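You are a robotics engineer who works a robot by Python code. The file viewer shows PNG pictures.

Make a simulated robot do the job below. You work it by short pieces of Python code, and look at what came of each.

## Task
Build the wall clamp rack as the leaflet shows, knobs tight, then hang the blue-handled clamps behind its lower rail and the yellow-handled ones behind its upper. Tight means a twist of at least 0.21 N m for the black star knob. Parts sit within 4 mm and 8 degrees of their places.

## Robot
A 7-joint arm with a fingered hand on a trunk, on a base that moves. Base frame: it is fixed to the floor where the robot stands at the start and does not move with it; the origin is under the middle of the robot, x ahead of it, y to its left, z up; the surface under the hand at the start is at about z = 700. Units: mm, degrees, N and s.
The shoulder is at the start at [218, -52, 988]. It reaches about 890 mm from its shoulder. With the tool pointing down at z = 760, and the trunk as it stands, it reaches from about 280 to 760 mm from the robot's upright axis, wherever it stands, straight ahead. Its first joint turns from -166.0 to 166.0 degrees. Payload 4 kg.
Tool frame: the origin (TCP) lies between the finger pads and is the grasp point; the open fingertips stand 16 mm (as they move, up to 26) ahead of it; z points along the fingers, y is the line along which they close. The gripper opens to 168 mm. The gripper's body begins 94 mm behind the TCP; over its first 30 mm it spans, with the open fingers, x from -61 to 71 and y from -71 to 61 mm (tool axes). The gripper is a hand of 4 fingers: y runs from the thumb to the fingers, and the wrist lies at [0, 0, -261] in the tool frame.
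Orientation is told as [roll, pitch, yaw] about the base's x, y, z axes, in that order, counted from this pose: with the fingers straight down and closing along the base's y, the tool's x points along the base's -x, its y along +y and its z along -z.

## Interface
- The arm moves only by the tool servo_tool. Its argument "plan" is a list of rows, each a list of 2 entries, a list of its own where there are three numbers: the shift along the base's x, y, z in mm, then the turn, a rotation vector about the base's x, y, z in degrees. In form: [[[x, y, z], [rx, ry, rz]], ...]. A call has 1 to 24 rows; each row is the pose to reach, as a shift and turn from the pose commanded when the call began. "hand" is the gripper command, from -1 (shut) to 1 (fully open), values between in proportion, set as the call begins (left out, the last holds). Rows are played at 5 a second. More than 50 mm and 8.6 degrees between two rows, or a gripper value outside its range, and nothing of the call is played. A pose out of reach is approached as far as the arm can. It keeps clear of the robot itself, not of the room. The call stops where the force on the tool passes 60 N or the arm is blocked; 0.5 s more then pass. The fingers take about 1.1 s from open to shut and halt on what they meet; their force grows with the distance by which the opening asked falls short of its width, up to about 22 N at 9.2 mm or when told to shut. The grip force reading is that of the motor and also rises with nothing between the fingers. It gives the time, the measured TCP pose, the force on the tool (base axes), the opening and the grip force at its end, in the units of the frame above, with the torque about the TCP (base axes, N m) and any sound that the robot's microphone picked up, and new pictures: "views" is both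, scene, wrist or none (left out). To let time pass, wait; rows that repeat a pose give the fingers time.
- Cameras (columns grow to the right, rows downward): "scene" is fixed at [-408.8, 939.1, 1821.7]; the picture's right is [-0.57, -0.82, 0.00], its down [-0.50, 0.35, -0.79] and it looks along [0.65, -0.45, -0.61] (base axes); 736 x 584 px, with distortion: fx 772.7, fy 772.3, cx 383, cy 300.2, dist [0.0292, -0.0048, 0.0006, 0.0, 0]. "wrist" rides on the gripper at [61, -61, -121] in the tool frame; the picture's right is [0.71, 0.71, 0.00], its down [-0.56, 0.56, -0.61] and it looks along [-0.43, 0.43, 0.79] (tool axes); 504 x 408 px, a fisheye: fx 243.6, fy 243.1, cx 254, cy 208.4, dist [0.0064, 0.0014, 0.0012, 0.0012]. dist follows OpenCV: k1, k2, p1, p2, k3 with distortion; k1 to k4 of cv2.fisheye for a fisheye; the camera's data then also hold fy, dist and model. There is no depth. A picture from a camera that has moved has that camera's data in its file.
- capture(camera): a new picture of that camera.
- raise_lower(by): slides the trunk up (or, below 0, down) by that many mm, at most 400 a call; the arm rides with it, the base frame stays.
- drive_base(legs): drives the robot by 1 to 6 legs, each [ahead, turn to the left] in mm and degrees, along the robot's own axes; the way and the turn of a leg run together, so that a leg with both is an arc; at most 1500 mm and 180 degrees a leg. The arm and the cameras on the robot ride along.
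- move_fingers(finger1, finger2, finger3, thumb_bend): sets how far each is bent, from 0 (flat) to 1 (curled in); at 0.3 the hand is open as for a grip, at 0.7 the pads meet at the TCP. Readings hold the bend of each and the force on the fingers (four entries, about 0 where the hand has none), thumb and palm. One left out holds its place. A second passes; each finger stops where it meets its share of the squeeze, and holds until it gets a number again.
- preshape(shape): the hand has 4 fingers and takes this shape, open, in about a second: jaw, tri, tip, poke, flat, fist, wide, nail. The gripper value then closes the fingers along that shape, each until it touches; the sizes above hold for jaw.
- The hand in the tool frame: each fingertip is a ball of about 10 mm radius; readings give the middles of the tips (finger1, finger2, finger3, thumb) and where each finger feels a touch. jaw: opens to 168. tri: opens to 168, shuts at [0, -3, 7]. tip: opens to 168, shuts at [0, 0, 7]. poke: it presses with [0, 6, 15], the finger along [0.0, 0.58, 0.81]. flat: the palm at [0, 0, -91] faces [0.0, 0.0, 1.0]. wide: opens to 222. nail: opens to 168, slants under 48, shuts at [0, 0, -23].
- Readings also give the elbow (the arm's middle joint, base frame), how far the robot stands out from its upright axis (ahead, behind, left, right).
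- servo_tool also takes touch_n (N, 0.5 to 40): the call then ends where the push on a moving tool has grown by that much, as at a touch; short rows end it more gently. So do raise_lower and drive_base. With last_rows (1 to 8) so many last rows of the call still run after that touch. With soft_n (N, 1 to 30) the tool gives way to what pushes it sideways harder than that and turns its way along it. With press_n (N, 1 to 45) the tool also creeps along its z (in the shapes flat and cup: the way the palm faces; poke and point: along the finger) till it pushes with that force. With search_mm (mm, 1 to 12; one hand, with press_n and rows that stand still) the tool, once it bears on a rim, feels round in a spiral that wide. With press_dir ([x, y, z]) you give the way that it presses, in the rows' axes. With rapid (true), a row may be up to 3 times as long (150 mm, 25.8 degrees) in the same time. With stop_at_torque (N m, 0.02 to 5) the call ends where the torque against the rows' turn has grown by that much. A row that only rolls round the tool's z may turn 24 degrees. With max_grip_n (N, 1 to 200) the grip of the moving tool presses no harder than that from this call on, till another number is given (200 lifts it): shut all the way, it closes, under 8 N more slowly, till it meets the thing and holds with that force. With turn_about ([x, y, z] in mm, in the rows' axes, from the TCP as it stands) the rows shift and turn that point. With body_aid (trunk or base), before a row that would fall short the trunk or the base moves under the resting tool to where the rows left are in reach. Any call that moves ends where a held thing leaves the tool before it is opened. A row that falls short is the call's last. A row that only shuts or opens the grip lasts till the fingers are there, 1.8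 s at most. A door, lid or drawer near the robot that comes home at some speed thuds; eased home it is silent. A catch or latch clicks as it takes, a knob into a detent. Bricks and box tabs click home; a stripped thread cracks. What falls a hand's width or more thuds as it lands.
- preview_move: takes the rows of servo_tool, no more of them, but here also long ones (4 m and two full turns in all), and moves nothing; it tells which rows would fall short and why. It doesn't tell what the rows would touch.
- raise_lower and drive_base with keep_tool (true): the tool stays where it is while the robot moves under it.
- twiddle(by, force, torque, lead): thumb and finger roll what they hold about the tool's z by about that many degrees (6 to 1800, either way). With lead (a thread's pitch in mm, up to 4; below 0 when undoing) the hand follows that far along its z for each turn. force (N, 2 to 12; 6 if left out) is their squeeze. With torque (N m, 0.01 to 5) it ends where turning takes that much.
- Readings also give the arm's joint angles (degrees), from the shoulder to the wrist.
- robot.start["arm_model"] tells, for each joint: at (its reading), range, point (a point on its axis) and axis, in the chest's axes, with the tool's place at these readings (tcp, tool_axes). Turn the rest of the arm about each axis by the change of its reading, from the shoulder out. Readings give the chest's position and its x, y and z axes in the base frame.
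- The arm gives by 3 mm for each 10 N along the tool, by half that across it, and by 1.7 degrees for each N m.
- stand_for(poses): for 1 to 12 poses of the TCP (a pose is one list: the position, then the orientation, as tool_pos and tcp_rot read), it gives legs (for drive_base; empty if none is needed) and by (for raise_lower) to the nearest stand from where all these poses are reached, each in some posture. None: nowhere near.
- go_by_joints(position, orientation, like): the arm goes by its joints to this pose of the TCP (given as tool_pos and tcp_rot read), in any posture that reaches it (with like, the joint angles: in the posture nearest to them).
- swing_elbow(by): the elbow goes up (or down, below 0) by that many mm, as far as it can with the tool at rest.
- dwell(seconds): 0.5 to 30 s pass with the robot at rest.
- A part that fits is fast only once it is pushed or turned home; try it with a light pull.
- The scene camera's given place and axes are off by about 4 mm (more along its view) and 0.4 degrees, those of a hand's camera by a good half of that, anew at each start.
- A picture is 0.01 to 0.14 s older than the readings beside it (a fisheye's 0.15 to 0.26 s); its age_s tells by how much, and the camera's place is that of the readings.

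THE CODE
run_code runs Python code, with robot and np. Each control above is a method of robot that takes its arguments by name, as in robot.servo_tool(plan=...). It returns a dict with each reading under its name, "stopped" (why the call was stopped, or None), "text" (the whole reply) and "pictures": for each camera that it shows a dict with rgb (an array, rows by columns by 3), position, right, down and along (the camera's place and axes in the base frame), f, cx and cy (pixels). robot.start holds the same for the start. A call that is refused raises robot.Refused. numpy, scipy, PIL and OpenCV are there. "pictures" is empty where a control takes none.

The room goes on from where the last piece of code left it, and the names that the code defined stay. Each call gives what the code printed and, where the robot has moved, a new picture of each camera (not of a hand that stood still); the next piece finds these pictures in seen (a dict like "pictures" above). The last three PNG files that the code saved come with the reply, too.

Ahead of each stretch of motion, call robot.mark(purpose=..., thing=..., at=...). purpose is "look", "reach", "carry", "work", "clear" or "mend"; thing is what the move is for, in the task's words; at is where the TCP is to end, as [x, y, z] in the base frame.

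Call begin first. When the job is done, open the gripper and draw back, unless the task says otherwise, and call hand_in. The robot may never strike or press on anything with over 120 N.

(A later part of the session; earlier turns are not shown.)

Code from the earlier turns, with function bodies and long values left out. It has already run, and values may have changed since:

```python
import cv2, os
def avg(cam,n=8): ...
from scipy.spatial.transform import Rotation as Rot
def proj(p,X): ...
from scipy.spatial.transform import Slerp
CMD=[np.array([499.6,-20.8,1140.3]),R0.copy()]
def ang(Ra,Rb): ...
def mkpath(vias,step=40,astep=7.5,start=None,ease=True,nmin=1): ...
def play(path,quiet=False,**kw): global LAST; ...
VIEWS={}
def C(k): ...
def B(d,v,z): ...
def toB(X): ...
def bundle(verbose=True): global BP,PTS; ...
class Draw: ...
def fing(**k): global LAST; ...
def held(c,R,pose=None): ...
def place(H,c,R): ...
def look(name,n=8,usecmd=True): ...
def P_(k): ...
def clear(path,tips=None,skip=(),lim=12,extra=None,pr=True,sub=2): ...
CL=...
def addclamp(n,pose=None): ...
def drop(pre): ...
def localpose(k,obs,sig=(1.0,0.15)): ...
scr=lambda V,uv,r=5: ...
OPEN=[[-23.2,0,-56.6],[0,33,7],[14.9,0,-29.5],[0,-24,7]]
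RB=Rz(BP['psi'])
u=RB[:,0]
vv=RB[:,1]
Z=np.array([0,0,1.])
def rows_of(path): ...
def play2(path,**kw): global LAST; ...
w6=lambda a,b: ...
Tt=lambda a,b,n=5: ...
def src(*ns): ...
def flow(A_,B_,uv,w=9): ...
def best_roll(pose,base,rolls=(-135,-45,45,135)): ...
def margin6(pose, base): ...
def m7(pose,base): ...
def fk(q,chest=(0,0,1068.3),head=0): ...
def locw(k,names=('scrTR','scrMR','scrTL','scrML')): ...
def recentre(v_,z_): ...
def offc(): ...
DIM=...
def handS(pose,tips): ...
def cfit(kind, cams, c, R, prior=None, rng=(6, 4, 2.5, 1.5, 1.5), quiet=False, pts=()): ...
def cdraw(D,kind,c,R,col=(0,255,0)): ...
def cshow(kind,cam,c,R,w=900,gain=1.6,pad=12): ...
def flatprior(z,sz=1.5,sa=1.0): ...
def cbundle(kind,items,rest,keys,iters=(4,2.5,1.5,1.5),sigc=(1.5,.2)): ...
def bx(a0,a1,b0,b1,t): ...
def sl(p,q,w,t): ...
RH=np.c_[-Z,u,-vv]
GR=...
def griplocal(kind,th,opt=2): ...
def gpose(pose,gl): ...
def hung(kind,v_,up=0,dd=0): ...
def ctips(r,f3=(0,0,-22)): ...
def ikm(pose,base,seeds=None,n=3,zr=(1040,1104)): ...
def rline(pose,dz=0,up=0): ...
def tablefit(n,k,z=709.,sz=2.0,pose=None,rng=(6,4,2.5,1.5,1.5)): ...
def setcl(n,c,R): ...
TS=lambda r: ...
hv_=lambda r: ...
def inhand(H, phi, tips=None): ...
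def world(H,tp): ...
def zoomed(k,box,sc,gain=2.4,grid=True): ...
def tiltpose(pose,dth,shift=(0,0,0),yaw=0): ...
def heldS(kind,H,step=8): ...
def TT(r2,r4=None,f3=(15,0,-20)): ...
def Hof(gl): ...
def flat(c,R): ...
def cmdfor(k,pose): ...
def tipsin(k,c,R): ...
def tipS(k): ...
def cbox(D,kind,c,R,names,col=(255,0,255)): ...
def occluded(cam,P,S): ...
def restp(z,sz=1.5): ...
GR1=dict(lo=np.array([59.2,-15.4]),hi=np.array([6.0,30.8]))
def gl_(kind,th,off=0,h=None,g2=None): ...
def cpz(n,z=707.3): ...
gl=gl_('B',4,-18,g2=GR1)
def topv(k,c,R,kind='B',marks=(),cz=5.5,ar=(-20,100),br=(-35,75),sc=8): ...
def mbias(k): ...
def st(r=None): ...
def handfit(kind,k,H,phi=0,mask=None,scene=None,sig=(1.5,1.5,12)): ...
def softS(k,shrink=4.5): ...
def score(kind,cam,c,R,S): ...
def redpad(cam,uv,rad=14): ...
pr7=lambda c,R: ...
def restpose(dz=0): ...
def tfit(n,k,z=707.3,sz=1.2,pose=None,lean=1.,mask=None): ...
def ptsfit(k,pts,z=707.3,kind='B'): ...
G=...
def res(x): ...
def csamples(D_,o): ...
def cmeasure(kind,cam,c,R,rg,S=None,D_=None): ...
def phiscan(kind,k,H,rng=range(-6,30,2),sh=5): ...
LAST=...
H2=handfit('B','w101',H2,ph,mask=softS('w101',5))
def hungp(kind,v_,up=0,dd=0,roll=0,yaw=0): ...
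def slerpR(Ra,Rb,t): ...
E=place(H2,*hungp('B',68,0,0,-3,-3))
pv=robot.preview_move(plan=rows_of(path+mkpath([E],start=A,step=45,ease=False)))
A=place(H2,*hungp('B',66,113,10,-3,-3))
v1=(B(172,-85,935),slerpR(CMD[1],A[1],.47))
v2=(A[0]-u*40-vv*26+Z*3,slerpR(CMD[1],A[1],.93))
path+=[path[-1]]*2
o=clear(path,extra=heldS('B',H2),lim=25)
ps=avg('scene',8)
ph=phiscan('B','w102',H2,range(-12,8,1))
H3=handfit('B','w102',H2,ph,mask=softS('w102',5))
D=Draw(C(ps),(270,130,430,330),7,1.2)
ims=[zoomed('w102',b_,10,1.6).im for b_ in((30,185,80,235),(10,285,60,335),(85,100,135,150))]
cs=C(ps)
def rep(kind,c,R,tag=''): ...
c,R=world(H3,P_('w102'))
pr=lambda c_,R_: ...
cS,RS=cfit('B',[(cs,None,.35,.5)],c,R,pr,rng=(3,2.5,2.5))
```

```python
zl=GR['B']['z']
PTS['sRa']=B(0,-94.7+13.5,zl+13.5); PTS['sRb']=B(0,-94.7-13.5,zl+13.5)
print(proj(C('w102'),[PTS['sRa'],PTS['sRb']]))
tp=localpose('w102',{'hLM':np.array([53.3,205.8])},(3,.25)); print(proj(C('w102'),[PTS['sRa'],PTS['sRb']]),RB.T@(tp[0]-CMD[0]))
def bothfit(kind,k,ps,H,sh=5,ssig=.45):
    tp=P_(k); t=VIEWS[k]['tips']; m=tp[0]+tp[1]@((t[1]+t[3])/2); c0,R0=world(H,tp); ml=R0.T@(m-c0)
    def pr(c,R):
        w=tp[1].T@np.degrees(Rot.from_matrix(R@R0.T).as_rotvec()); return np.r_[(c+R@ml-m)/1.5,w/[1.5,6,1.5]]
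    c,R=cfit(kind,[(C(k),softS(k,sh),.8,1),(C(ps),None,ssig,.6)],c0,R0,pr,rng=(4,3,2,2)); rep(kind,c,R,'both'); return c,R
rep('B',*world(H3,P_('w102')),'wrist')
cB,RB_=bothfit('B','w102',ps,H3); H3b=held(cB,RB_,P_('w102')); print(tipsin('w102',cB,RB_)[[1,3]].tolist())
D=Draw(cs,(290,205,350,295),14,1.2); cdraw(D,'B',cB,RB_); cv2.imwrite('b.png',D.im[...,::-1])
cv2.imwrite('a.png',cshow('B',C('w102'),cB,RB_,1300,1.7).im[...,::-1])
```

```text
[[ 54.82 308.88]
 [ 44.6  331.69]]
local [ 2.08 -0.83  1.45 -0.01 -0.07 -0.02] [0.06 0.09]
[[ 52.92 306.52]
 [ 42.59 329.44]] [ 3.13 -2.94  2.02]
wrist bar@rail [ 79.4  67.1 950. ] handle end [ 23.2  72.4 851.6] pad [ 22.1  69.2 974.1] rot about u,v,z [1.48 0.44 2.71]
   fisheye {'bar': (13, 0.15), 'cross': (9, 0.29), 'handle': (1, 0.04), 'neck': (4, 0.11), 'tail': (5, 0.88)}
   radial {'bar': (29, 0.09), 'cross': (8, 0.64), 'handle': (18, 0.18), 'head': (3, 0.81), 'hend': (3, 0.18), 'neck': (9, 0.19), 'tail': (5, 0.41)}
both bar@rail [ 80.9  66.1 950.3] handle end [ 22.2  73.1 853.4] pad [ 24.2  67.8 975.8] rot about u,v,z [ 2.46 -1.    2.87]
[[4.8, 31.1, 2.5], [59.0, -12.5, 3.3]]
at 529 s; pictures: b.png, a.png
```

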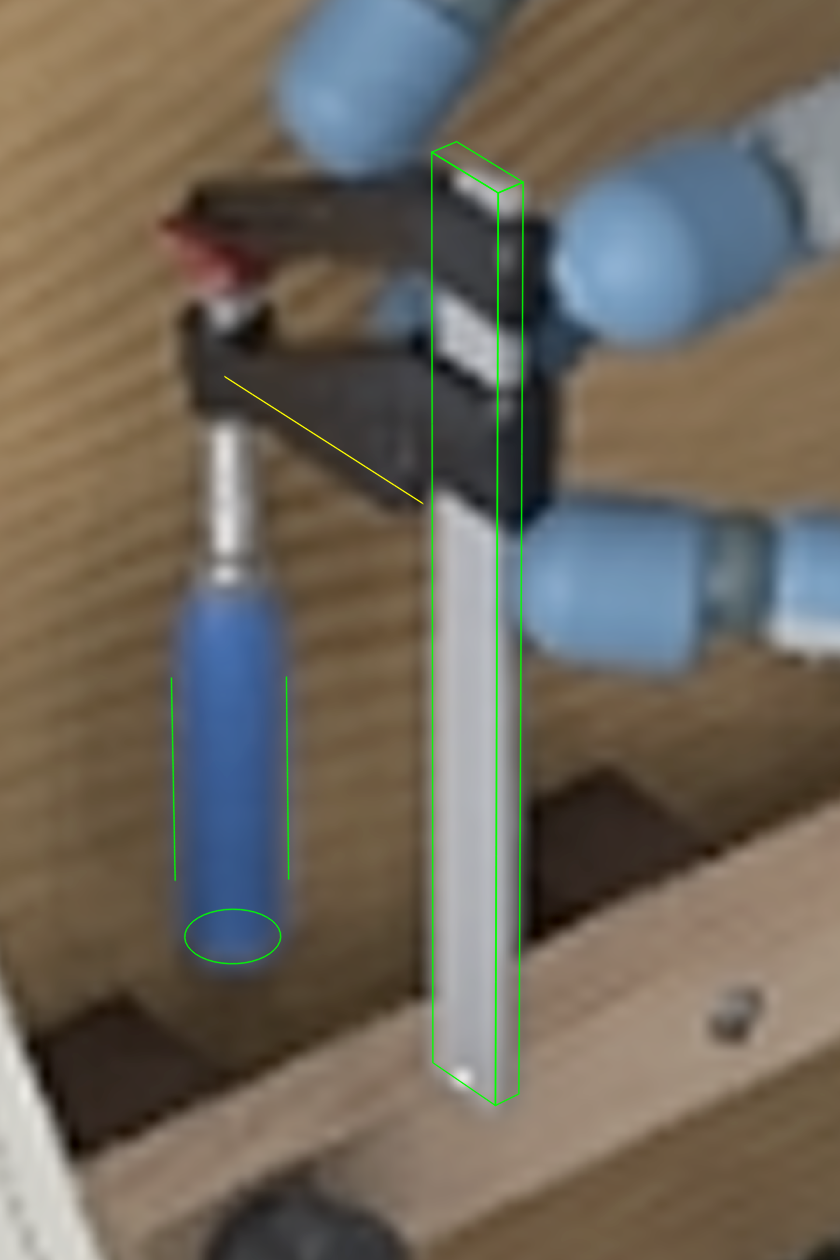

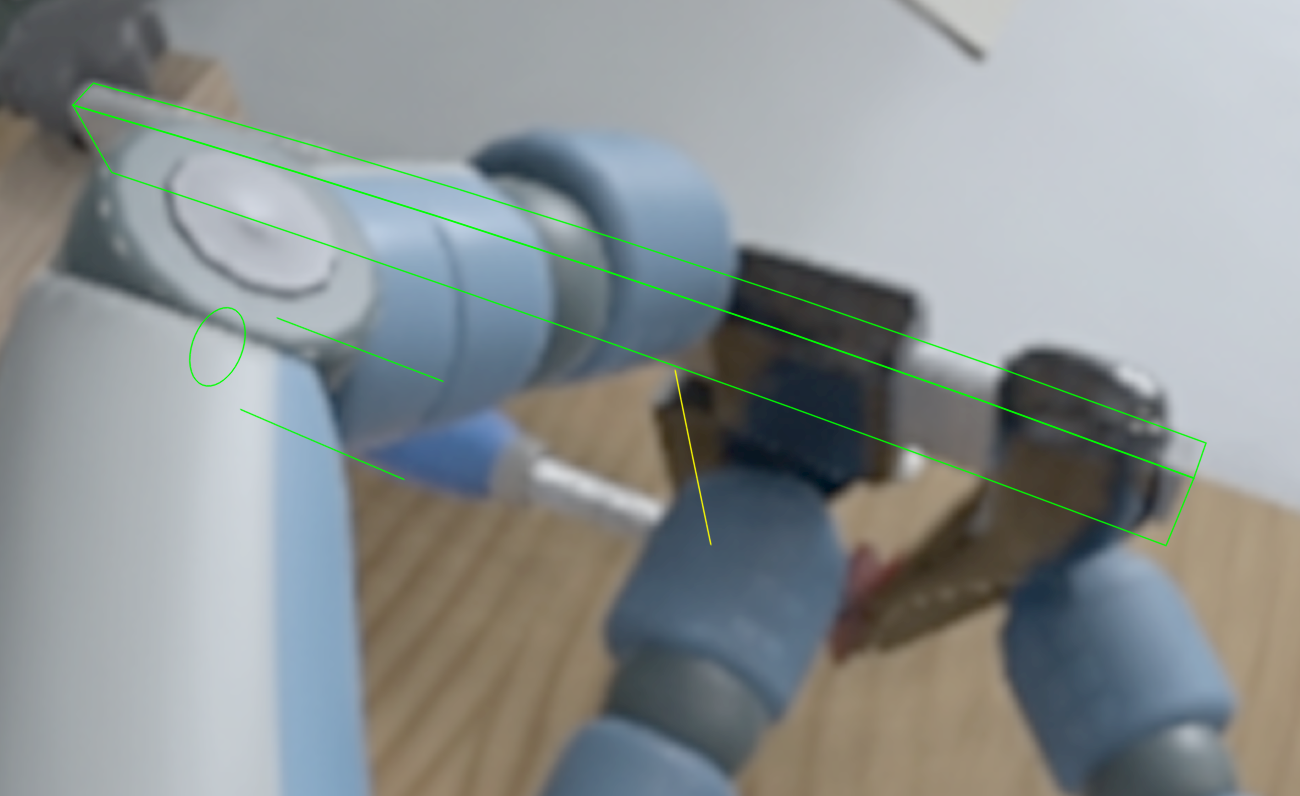

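```python
Hc=held(cB,RB_)
fing(finger3=0.64)
A=place(Hc,*hungp('B',67.5,106)); E=place(Hc,*hungp('B',68,0)); print({k:v[:2] for k,v in clear([A,E],lim=14,pr=False,sub=8).items()})
path=mkpath([A],step=8,astep=3); print(robot.preview_move(plan=rows_of(path+mkpath([E],start=A,step=45,ease=False)))['text'][:100])
r=play(path+[path[-1]],quiet=True); st(); look('w103'); ps=avg('scene',8)
def hloc(k):
    uv=proj(C(k),PTS['hLM'])[0]; b=np.array(scr(VIEWS[k],scr(VIEWS[k],uv,7),6)); print('hole',uv,b); return localpose(k,{'hLM':b},(3,.25))
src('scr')
hloc('w103'); cB,RB_=bothfit('B','w103',ps,H3b)
D=Draw(C(ps),(285,205,355,305),12,1.2); cdraw(D,'B',cB,RB_); cv2.imwrite('b.png',D.im[...,::-1])
```

```text
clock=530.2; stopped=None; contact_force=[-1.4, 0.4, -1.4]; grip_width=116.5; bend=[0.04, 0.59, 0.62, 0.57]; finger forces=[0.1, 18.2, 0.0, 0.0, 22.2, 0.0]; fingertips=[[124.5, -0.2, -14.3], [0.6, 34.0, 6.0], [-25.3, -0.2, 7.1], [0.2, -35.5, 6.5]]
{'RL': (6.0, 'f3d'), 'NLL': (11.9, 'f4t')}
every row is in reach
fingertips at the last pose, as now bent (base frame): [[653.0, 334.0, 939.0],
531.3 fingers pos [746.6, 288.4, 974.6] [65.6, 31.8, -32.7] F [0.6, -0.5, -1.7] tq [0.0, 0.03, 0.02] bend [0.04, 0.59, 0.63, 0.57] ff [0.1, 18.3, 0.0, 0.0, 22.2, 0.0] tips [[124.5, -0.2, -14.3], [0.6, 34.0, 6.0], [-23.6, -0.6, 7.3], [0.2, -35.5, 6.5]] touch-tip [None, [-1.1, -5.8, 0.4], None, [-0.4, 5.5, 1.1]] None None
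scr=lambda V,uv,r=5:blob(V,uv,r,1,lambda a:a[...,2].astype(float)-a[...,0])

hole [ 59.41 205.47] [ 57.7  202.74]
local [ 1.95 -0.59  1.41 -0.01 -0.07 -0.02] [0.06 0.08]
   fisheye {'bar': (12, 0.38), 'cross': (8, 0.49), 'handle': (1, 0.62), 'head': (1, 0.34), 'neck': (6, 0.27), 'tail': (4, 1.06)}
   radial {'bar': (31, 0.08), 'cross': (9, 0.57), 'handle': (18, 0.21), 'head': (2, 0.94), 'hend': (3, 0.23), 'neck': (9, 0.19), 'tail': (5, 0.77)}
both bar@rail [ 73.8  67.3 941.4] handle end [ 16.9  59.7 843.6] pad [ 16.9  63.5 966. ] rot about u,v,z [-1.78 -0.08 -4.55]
at 531 s; pictures: scene, wrist, b.png
```

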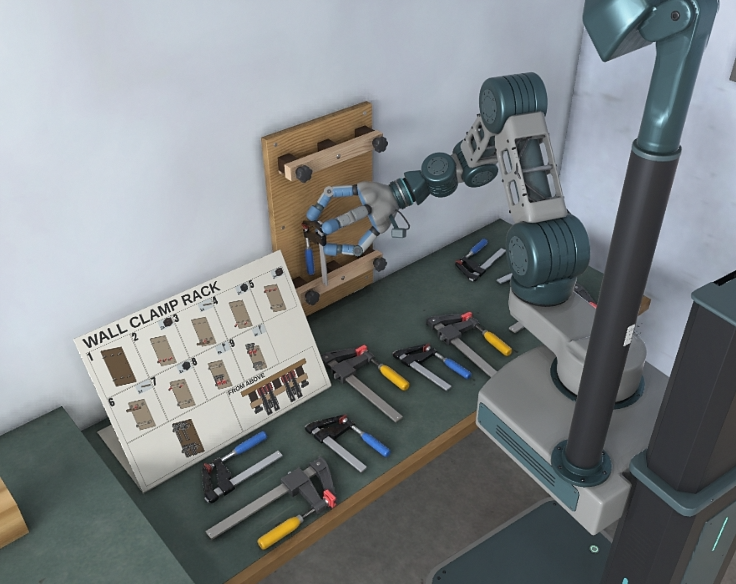

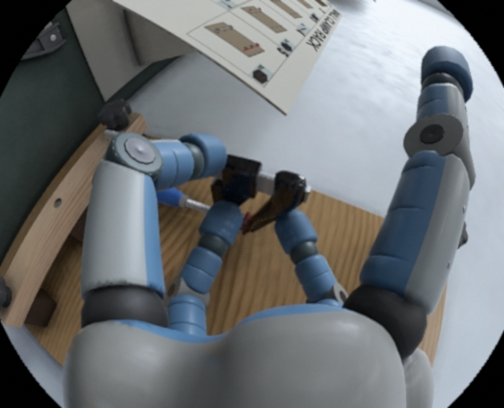

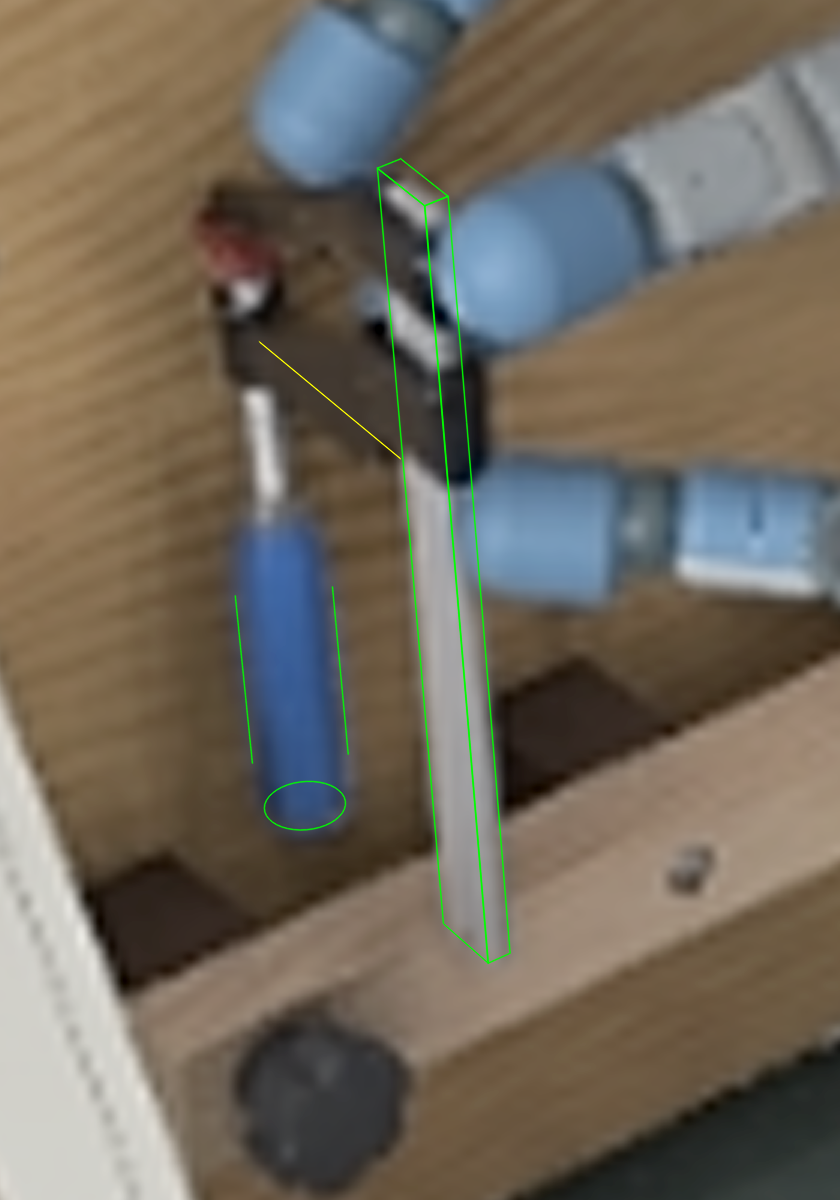

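```python
Hc=held(cB,RB_); H3b=held(cB,RB_,P_('w103'))
V=[place(Hc,*hungp('B',66.5,92,0,-1,-3)),place(Hc,*hungp('B',67.5,50,0,-.3,-1)),place(Hc,*hungp('B',68.5,9,0,0,0))]
path=mkpath(V,step=9,ease=False)+[place(Hc,*hungp('B',68.5,z_)) for z_ in(5,2.5,0.5,-1,-2.5,-4,-5.5)]; print(len(path),{k:v[:2] for k,v in clear(path[:-4],lim=10,pr=False).items()})
r=play2(path,touch_n=2.6); st(); look('w104'); ps=avg('scene',8)
rep('B',*world(Hc,CMD),'cmd')
cB,RB_=bothfit('B','w104',ps,H3b)
D=Draw(C(ps),(285,225,355,325),12,1.2); cdraw(D,'B',cB,RB_); cv2.imwrite('b.png',D.im[...,::-1])
```

```text
18 {'RL': (6.7, 'f3d')}
537.1 stopped in row 18: the force on the tool changed by as much as was asked; the commanded pose now lies on the row's line, as far along as the tool got F [-0.73 -0.22  0.2 ] tq -0.004 tcp [ 65.08  62.27 866.9 ] fk [ 66.52  61.65 867.2 ] [125.1  18.7  68.8] [5.7, 9.3, 59.3, 107.4, -71.8, 4.6, -42.4] [0.0, 19.5, 0.0, 0.0, 21.9, 0.0] None
537.1 fingers pos [748.2, 290.0, 866.9] [67.5, 33.0, -27.4] F [-0.7, -0.3, 0.2] tq [0.03, -0.01, -0.02] bend [0.04, 0.59, 0.63, 0.57] ff [0.0, 19.5, 0.0, 0.0, 21.9, 0.0] tips [[124.5, -0.2, -14.3], [0.6, 34.0, 6.0], [-23.6, -0.6, 7.3], [0.2, -35.5, 6.5]] touch-tip [None, [-1.8, -5.7, 1.2], None, [0.0, 4.6, 1.7]] stopped in row 18: the force on the tool changed by as much as was asked; the commanded pose now lies on the row's line, as far along as the tool got None
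cmd bar@rail [ 71.   68.1 833.8] handle end [ 13.5  67.6 736.1] pad [ 14.1  67.8 858.6] rot about u,v,z [-0.08 -0.28 -0.36]
   fisheye {'bar': (9, 0.29), 'cross': (9, 0.51), 'neck': (7, 0.28), 'tail': (2, 1.18)}
   radial {'bar': (30, 0.09), 'cross': (7, 0.6), 'handle': (12, 0.18), 'head': (3, 0.09), 'hend': (3, 0.07), 'neck': (9, 0.39), 'tail': (5, 0.17)}
both bar@rail [ 74.1  68.9 832.5] handle end [ 15.5  68.2 735.4] pad [ 17.3  68.8 857.9] rot about u,v,z [-0.26 -0.87 -0.26]
at 537 s; pictures: scene, wrist, b.png
```

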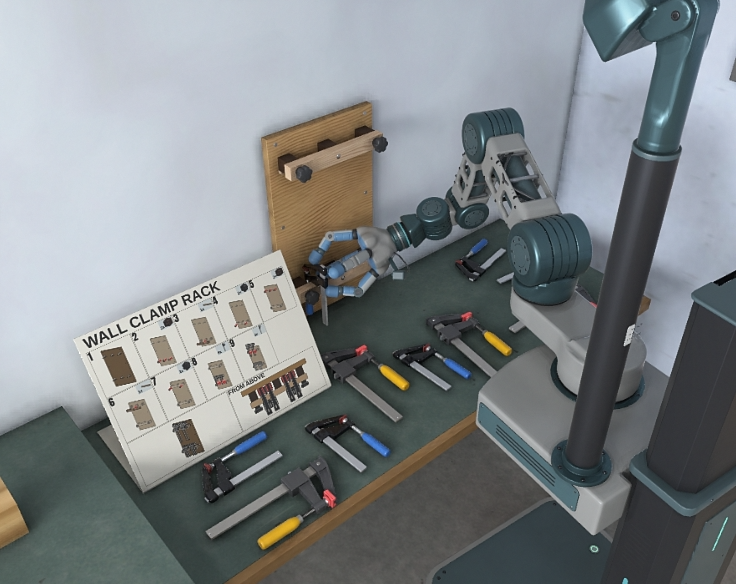

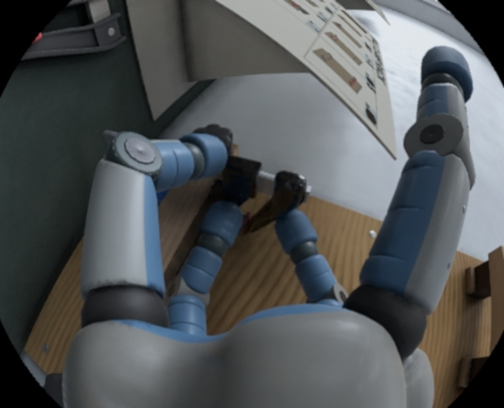

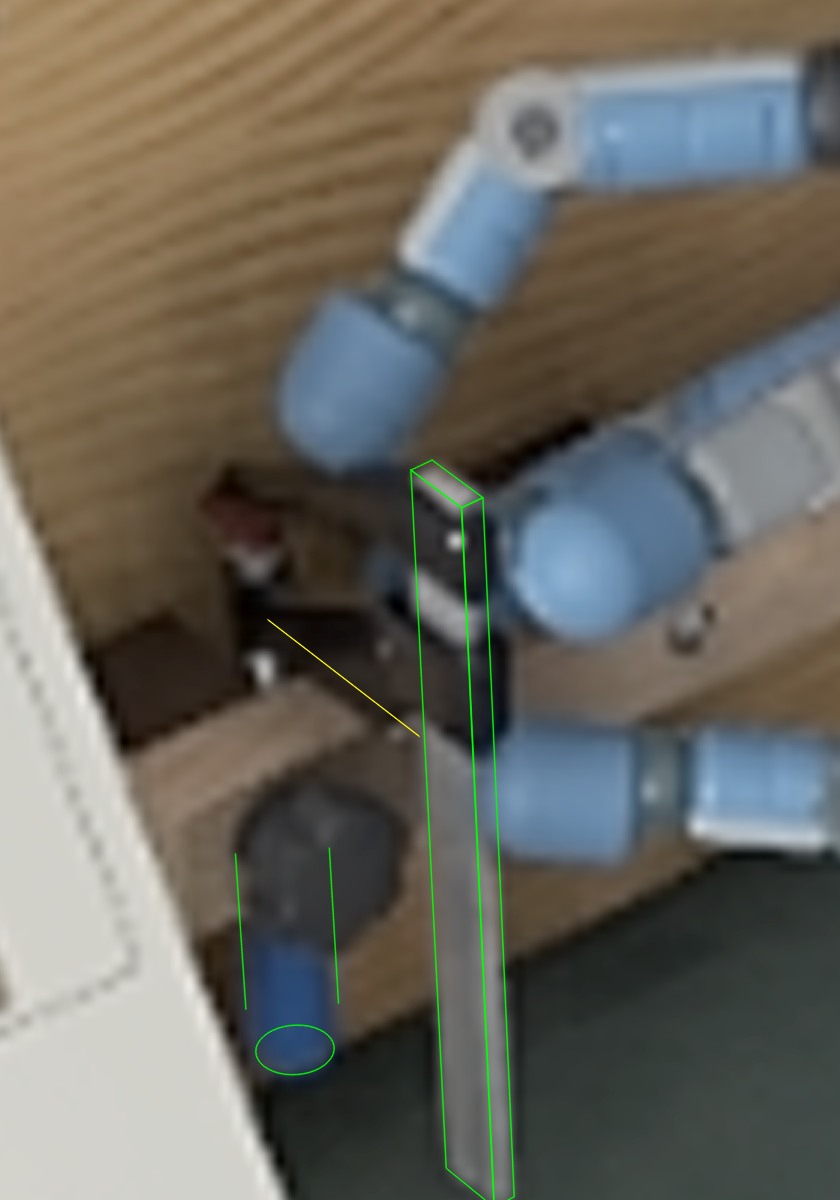

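```python
robot.mark(purpose='clear',thing='blue-handled clamp',at=(CMD[0]-CMD[1][:,2]*60).tolist())
fing(finger2=0.535,thumb_bend=0.525); st()
if max(LAST['finger forces'][:5])<0.5:
    r=play(mkpath([rline(CMD,-22,3),rline(CMD,-62,14)],step=22),quiet=True); st()
look('w105'); ps=avg('scene',8); cs=C(ps)
pr=lambda c_,R_:np.r_[(c_+R_@np.array([63,30,0.])-cB-RB_@np.array([63,30,0.]))/[3,3,1.5],np.degrees(Rot.from_matrix(R_@RB_.T).as_rotvec())/4.]
cH,RH_=cfit('B',[(cs,None,.45,.6),(C('w105'),softS('w105',3),1.2,1)],cB,RB_,pr,rng=(6,4,3,2,2)); rep('B',cH,RH_,'hung')
D=Draw(cs,(285,235,365,335),11,1.2); cdraw(D,'B',cH,RH_); cv2.imwrite('b.png',D.im[...,::-1])
cv2.imwrite('a.png',cshow('B',C('w105'),cH,RH_,1300,1.9,pad=25).im[...,::-1])
```

```text
clock=538.1; stopped=None; contact_force=[-0.4, -0.4, -0.2]; grip_width=120.3; bend=[0.04, 0.53, 0.64, 0.52]; finger forces=[0.1, 0.1, 0.1, 0.1, 0.0, 0.1]; fingertips=[[124.5, -0.2, -14.3], [-0.1, 45.2, 5.8], [-22.8, -1.2, 6.8], [-0.2, -47.3, 7.1]]
538.1 fingers pos [748.3, 290.1, 866.7] [67.4, 33.0, -27.4] F [0.1, 0.28, 0.25] tq [0.0, 0.01, 0.0] bend [0.04, 0.53, 0.64, 0.52] ff [0.1, 0.1, 0.1, 0.1, 0.0, 0.1] tips [[124.5, -0.2, -14.3], [-0.1, 45.2, 5.8], [-22.8, -1.2, 6.8], [-0.2, -47.3, 7.1]] touch-tip [None, None, None, None] None None
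539.5 fingers pos [733.7, 233.1, 901.9] [67.4, 32.9, -27.6] F [-1.0, 0.5, -0.6] tq [0.01, -0.01, 0.0] bend [0.04, 0.53, 0.64, 0.52] ff [0.2, 0.1, 0.0, 0.1, 0.0, 0.1] tips [[124.5, -0.2, -14.3], [-0.1, 45.2, 5.8], [-22.8, -1.2, 6.8], [-0.2, -47.3, 7.1]] touch-tip [None, None, None, None] None None
   radial {'bar': (30, 0.05), 'cross': (9, 0.6), 'handle': (12, 0.18), 'head': (3, 0.7), 'hend': (3, 0.02), 'neck': (9, 0.59), 'tail': (5, 0.09)}
   fisheye {'bar': (23, 0.04), 'cross': (9, 0.71), 'neck': (8, 0.46), 'tail': (1, 1.82)}
hung bar@rail [ 74.7  68.8 834. ] handle end [ 16.9  70.1 736.4] pad [ 17.8  68.6 858.9] rot about u,v,z [ 0.7  -0.41  0.14]
at 540 s; pictures: scene, wrist, b.png, a.png
```

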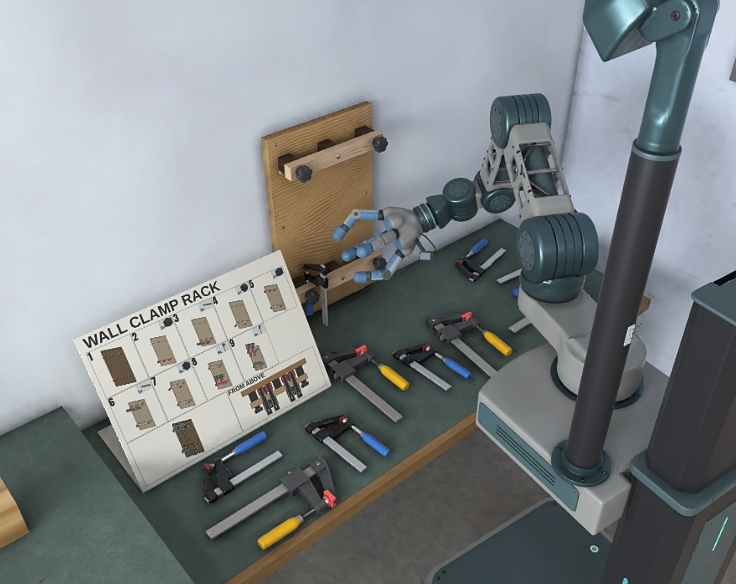

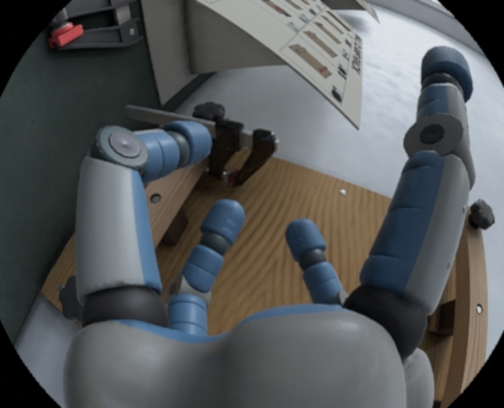

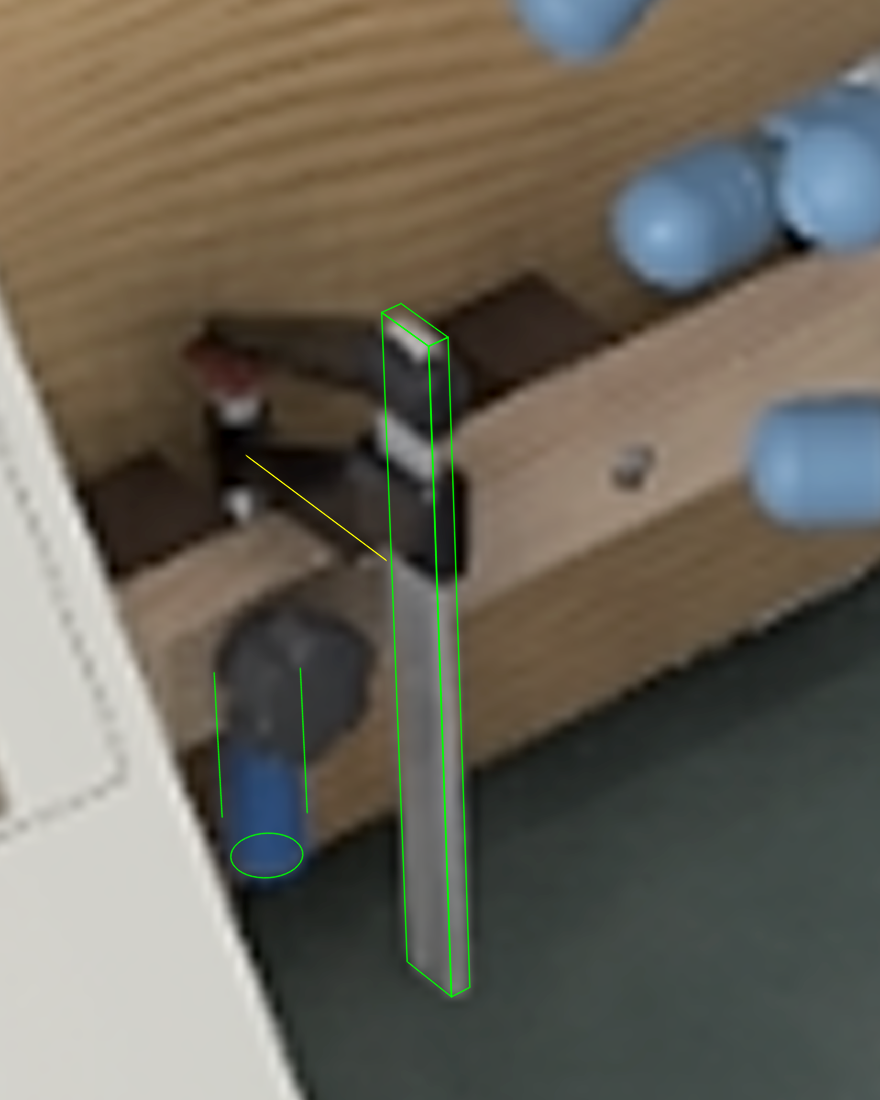

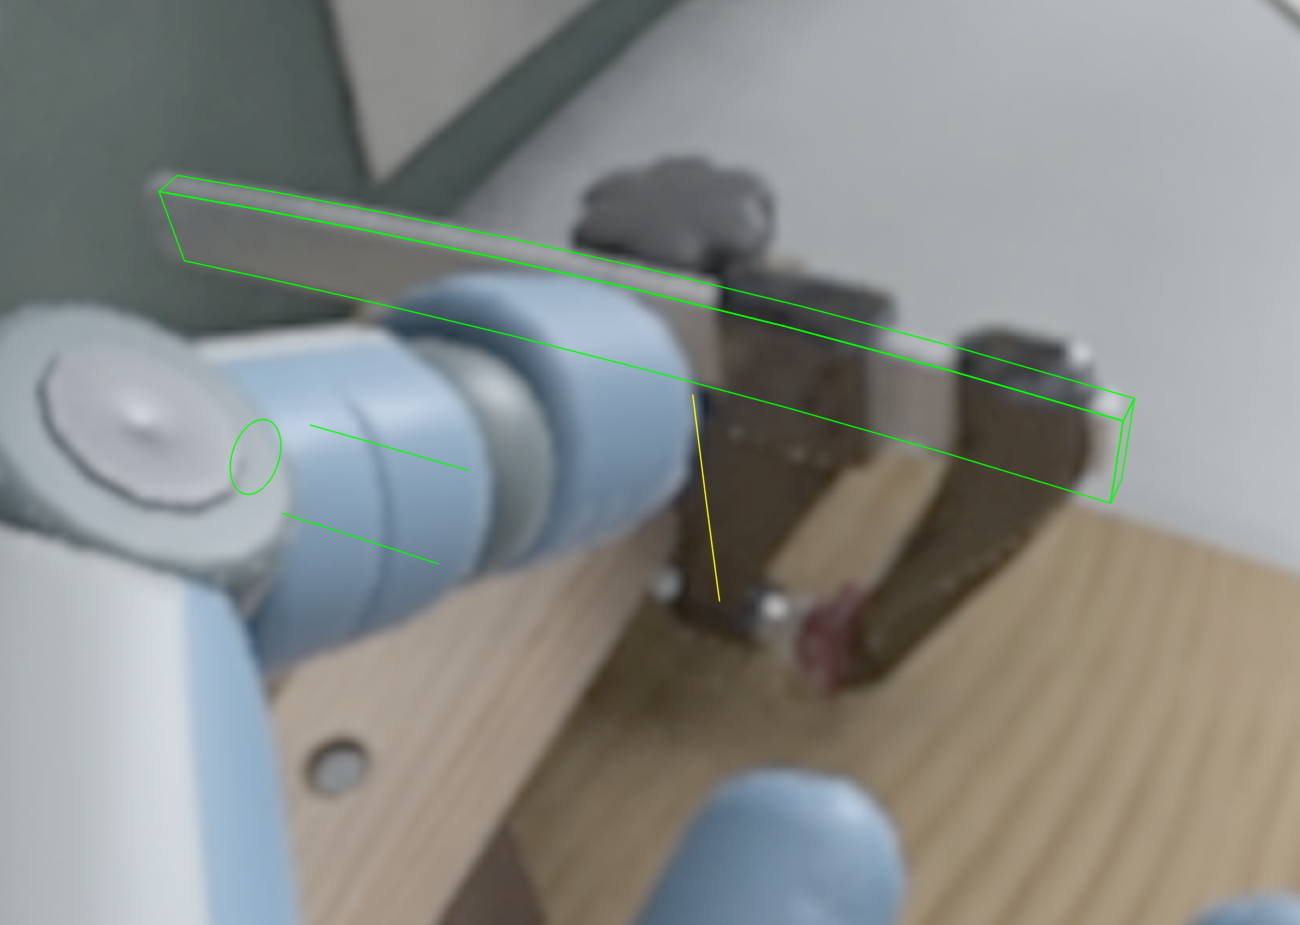

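```python
HUNG={'B1':(cH,RH_)}; addclamp('hB1'[1:],(cH,RH_))
CL['Y1']=[649.,76.,181.3]; drop('Y1'); addclamp('Y1')
def gohover(n,vias,th=9,up=52,g2=None,h=4.3,off=0,lim=15,go=True,tips=None,step=38,astep=7.5,**kw):
    global gl,G
    gl=gl_(n[0],th,off,h=h,g2=g2 or GRB[n[0]]); G=gpose(cpz(n,ZC[n[0]]),gl); hov=(G[0]+Z*up,G[1])
    V=[(np.array(p,float),slerpR(CMD[1],hov[1],t) if np.isscalar(t) else t) for p,t in vias]+[hov]
    path=mkpath(V,step=step,astep=astep); path+=[path[-1]]
    o=clear(path,tips,lim=25,pr=False); print(len(path),'rows; clear',o)
    print('down',{k:v[:2] for k,v in clear([hov,G],TS(OPEN[n[0]]),lim=10,pr=False,skip=(n,'table'),sub=4).items()})
    if len(path)<=22: print(robot.preview_move(plan=rows_of(path+[G]) if up<50 else rows_of(path+[(G[0]+Z*up/2,G[1]),G]))['text'].split('\n')[0][:300])
    if not go: return path
    assert not o or min(x[0] for x in o.values())>=lim
    robot.mark(purpose='reach',thing={'B':'blue','Y':'yellow'}[n[0]]+'-handled clamp',at=G[0].tolist())
    play(path,quiet=True,**kw); st()
GRB={'B':GR1,'Y':{}}; ZC={'B':707.3,'Y':712.}; OPEN={'B':42.,'Y':60.}
gohover('B2',[(B(150,-110,915),.35),(B(150,-290,850),.85)],go=False);
```

```text
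14 rows; clear {}
down {}
every row is in reach
at 540 s; pictures: scene, wrist
```

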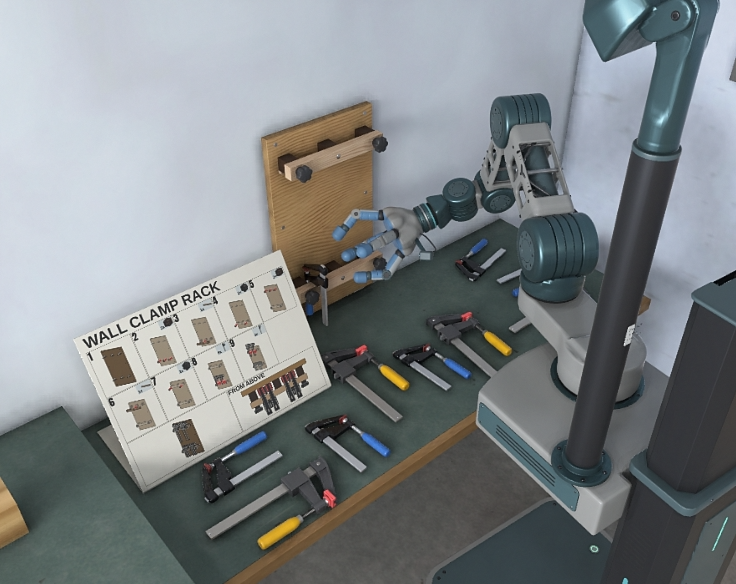

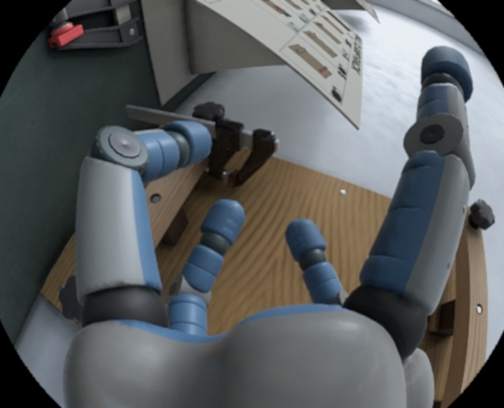

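```python
gohover('B2',[(B(150,-110,915),.35),(B(150,-290,850),.85)])
look('w106'); c,R=tfit('B2','w106',mask=softS('w106',4)); setcl('B2',c,R)
cv2.imwrite('a.png',cshow('B',C('w106'),c,R,1200,1.8).im[...,::-1])
```

```text
14 rows; clear {}
down {}
every row is in reach
542.7 fingers pos [738.3, -131.1, 770.0] [-0.5, -8.8, -22.2] F [-1.1, -0.1, 0.4] tq [0.01, 0.01, -0.01] bend [0.04, 0.53, 0.64, 0.52] ff [0.0, 0.1, 0.0, 0.1, 0.1, 0.1] tips [[124.5, -0.2, -14.3], [-0.1, 45.2, 5.8], [-22.8, -1.2, 6.8], [-0.2, -47.3, 7.1]] touch-tip [None, None, None, None] None None
   fisheye {'bar': (13, 0.16), 'cross': (9, 0.11), 'handle': (5, 0.01), 'head': (3, 0.19), 'neck': (10, 0.35), 'tail': (1, 0.48)}
B2 w106 [ 721.46 -102.78  706.38] -71.4 [1.   1.99]
at 543 s; pictures: scene, wrist, a.png
```

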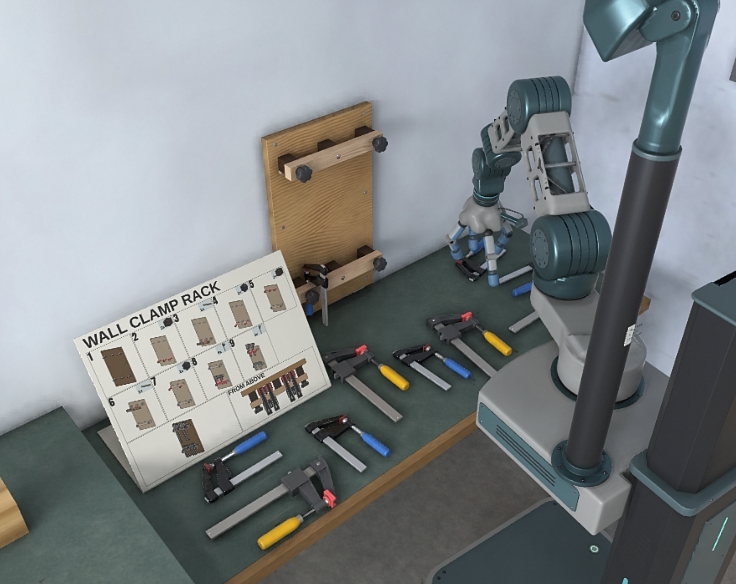

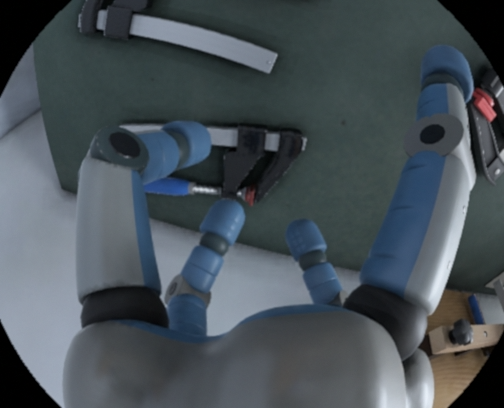

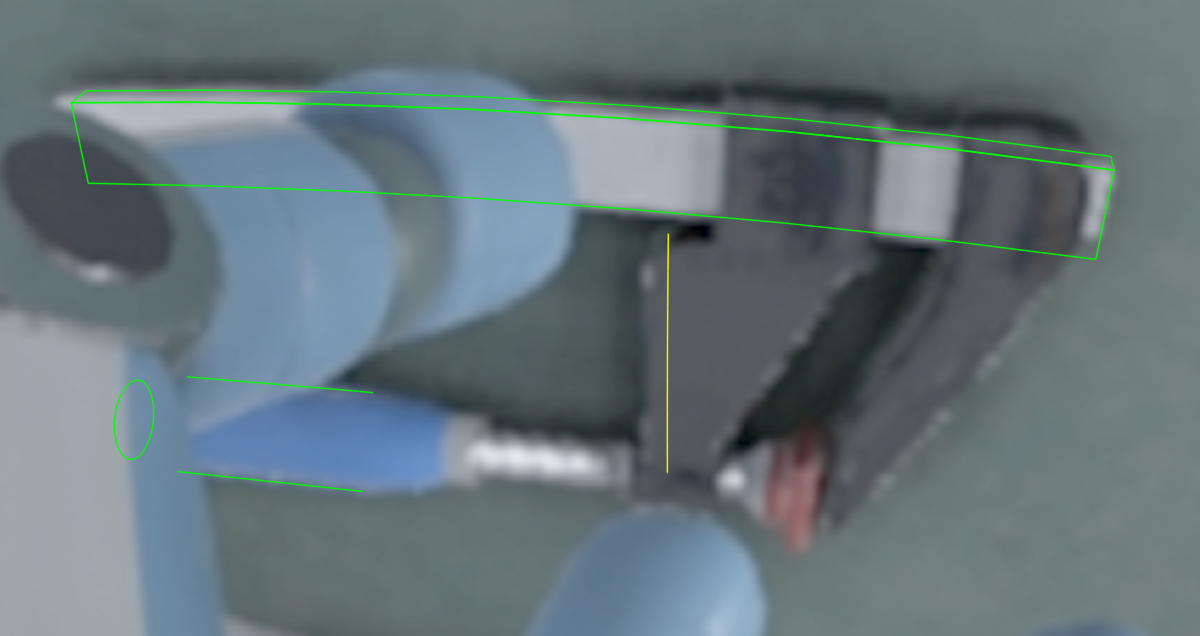

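```python
NV=[106]
def lk(): NV[0]+=1; k='w%d'%NV[0]; look(k); return k
def descend(n,k,c,R,opn=None,tn=1.5):
    G=gpose(flat(c,R),gl); Gc=cmdfor(k,G); Gc[0][2]=G[0][2]+ZC[n[0]]-c[2]; top=CMD[0][2]-Gc[0][2]
    zs=list(np.linspace(top,7,max(2,int(top/9)+1))[1:])+[4.5,3,1.5,.5,-.5,-1.5,-2.5,-3.5,-4.5]
    path=[(CMD[0]+(Gc[0]-CMD[0])*[1,1,0]*min(1,(i+1)/2)+Z*(z_-top),Gc[1]) for i,z_ in enumerate(zs)]
    play2(path,touch_n=tn,hand=hv_(opn or OPEN[n[0]])); st()
    k2=lk(); c,R=tfit(n,k2,z=ZC[n[0]]-.5,pose=(c,R),mask=softS(k2,5)); t=tipsin(k2,c,R); g={**GR[n[0]],**GRB[n[0]]}
    e=(g['hi']-g['lo'])/np.linalg.norm(g['hi']-g['lo']); nn=np.array([e[1],-e[0]])
    print('thumb gap,n,c',round((g['lo']-t[3,:2])@e,1),round((t[3,:2]-g['lo'])@nn,1),t[3,2],' f2 gap,n,c',round((t[1,:2]-g['hi'])@e,1),round((t[1,:2]-g['hi'])@nn,1),t[1,2])
    cv2.imwrite('a.png',cshow(n[0],C(k2),c,R,1200,1.9).im[...,::-1]); return k2,c,R
k,c,R=descend('B2','w106',c,R)
```

```text
546.4 stopped in row 12: the force on the tool changed by as much as was asked; the commanded pose now lies on the row's line, as far along as the tool got F [0.55 0.44 0.3 ] tq 0.01 tcp [ 122.68 -353.88  718.  ] fk [ 123.25 -354.28  719.02] [  0.   81.2 -28.7] [20.7, 0.3, 49.6, 101.8, 0.2, 19.7, -88.9] [0.0, 0.4, 0.0, 0.0, 0.3, 0.0] None
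546.4 tip pos [738.2, -130.0, 718.0] [0.0, -8.8, -22.2] F [0.5, 0.5, 0.3] tq [0.01, 0.02, 0.01] bend [0.05, 0.55, 0.05, 0.55] ff [0.0, 0.4, 0.0, 0.0, 0.3, 0.0] tips [[124.3, 0.7, -14.1], [-0.2, 40.2, 7.5], [-122.6, -0.1, -13.3], [-0.2, -42.1, 7.0]] touch-tip [None, [5.8, 3.5, 10.2], None, None] stopped in row 12: the force on the tool changed by as much as was asked; the commanded pose now lies on the row's line, as far along as the tool got None
   fisheye {'bar': (5, 0.1), 'cross': (9, 0.1), 'handle': (1, 0.55), 'head': (3, 0.1), 'neck': (10, 0.25), 'tail': (2, 0.16)}
B2 w107 [ 722.62 -101.54  706.2 ] -71.8 [1.05 2.  ]
thumb gap,n,c 7.6 0.6 4.6  f2 gap,n,c 4.2 -0.2 3.4
at 546 s; pictures: scene, wrist, a.png
```

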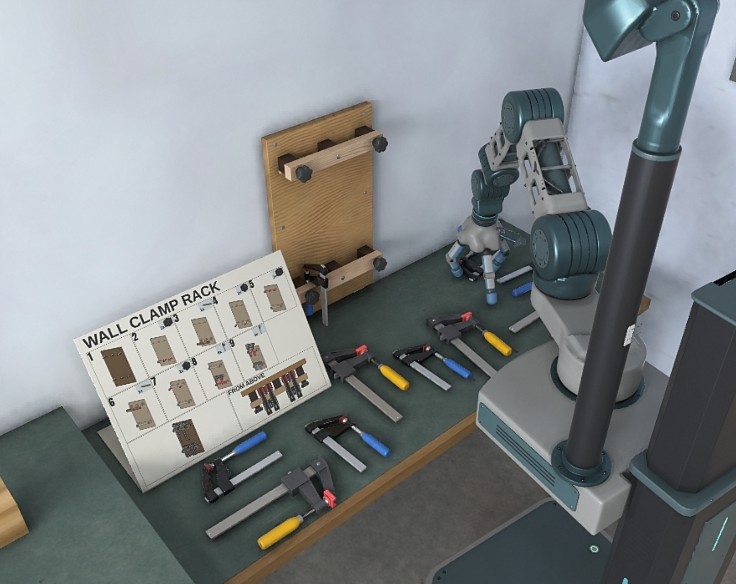

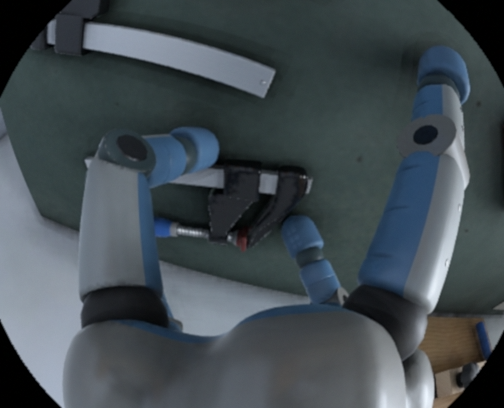

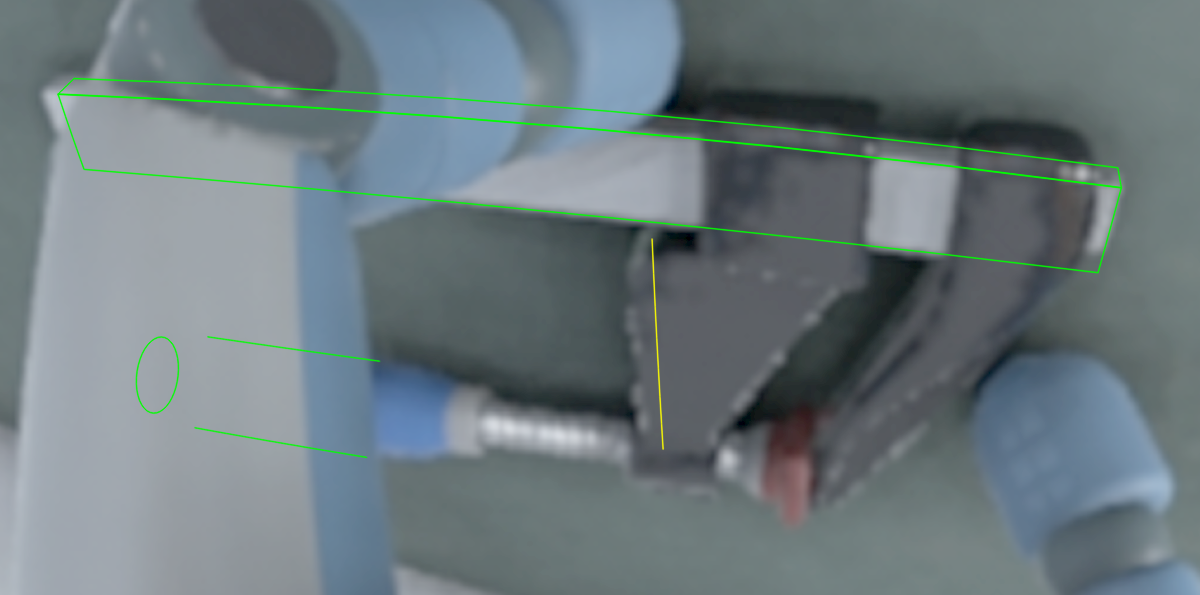

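```python
T=(CMD[0]+Z*0.7+CMD[1][:,1]*0.8,CMD[1].copy()); r=play([T],quiet=True); print(r['finger forces'],r['tool_pos'])
r=play([T]*4,hand=-1,quiet=True); st()
```

```text
[0.1, 0.0, 0.1, 0.0, 0.0, 0.0] [737.6, -130.1, 719.7]
548.7 tip pos [738.2, -129.8, 719.2] [0.0, -8.3, -22.1] F [-0.33, 0.36, 0.48] tq [0.16, 0.36, -0.01] bend [0.14, 0.58, 0.23, 0.58] ff [3.3, 19.0, 0.0, 0.0, 19.5, 0.0] tips [[114.1, -0.2, -3.5], [0.0, 35.2, 6.3], [-102.6, 0.3, 1.5], [0.1, -32.4, 6.8]] touch-tip [[0.2, 0.9, 7.1], [-0.9, -5.8, 1.4], None, [2.4, 4.6, -0.2]] None None
at 549 s; pictures: scene, wrist
```

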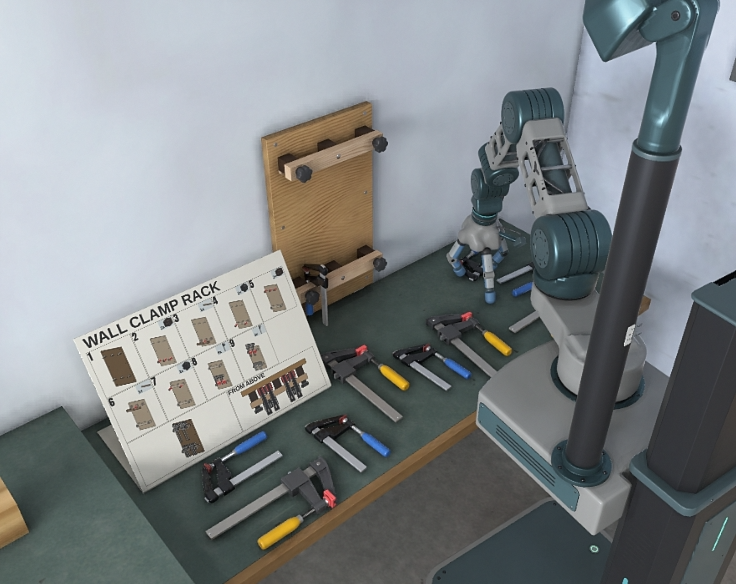

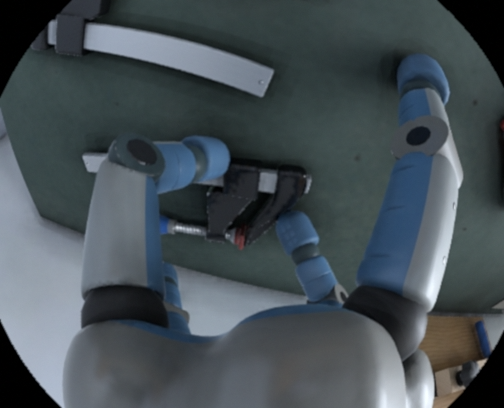

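```python
k=lk(); c,R=tfit('B2',k,z=706.8,pose=(c,R),mask=softS(k,5)); H0=held(c,R,P_(k)); print(tipsin(k,c,R)[[1,3]].tolist()); drop('B2')
robot.mark(purpose='carry',thing='blue-handled clamp',at=B(70,40,870).tolist())
path=[(CMD[0]+Z*z_+np.array([-.15,.3,0])*z_*z_/45,CMD[1].copy()) for z_ in(4,14,30,45)]
r=play(path,quiet=True); st(); k=lk()
ph=phiscan('B',k,H0); H1=handfit('B',k,H0,ph,mask=softS(k,5)); print(tipsin(k,*world(H1,P_(k))).tolist())
```

```text
fisheye {'bar': (6, 0.05), 'cross': (9, 0.2), 'head': (3, 0.09), 'neck': (8, 0.3), 'tail': (2, 0.31)}
B2 w108 [ 722.52 -101.15  706.37] -73.3 [1.06 1.62]
[[5.1, 29.6, 5.7], [57.7, -12.8, 5.5]]
550.0 tip pos [731.3, -116.1, 764.2] [-0.1, -8.8, -22.2] F [-0.3, -0.1, -1.9] tq [0.07, 0.02, 0.0] bend [0.25, 0.58, 0.27, 0.58] ff [0.0, 18.8, 0.0, 0.0, 20.8, 0.0] tips [[100.1, -0.3, 3.6], [0.0, 35.2, 6.3], [-96.0, 0.1, 4.9], [0.1, -32.4, 6.8]] touch-tip [None, [-1.0, -6.2, 2.1], None, [0.4, 3.7, 0.8]] None None
[(-6, 11), (-4, 10), (-2, 11), (0, 14), (2, 16), (4, 22), (6, 25), (8, 20), (10, 22), (12, 18), (14, 14), (16, 14), (18, 16), (20, 16), (22, 14), (24, 11), (26, 10), (28, 9)]
   fisheye {'bar': (5, 0.13), 'cross': (8, 0.25), 'head': (3, 0.1), 'neck': (7, 0.11), 'tail': (5, 0.15)}
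w109 theta 12.0 clamp incline [-1.8 -2.6] tips [[4.5, 29.0, 6.1], [58.5, -11.7, 5.4]]
[[-26.5, -71.0, -12.2], [4.5, 29.0, 6.1], [88.9, 82.5, 27.4], [58.5, -11.7, 5.4]]
at 550 s; pictures: scene, wrist
```

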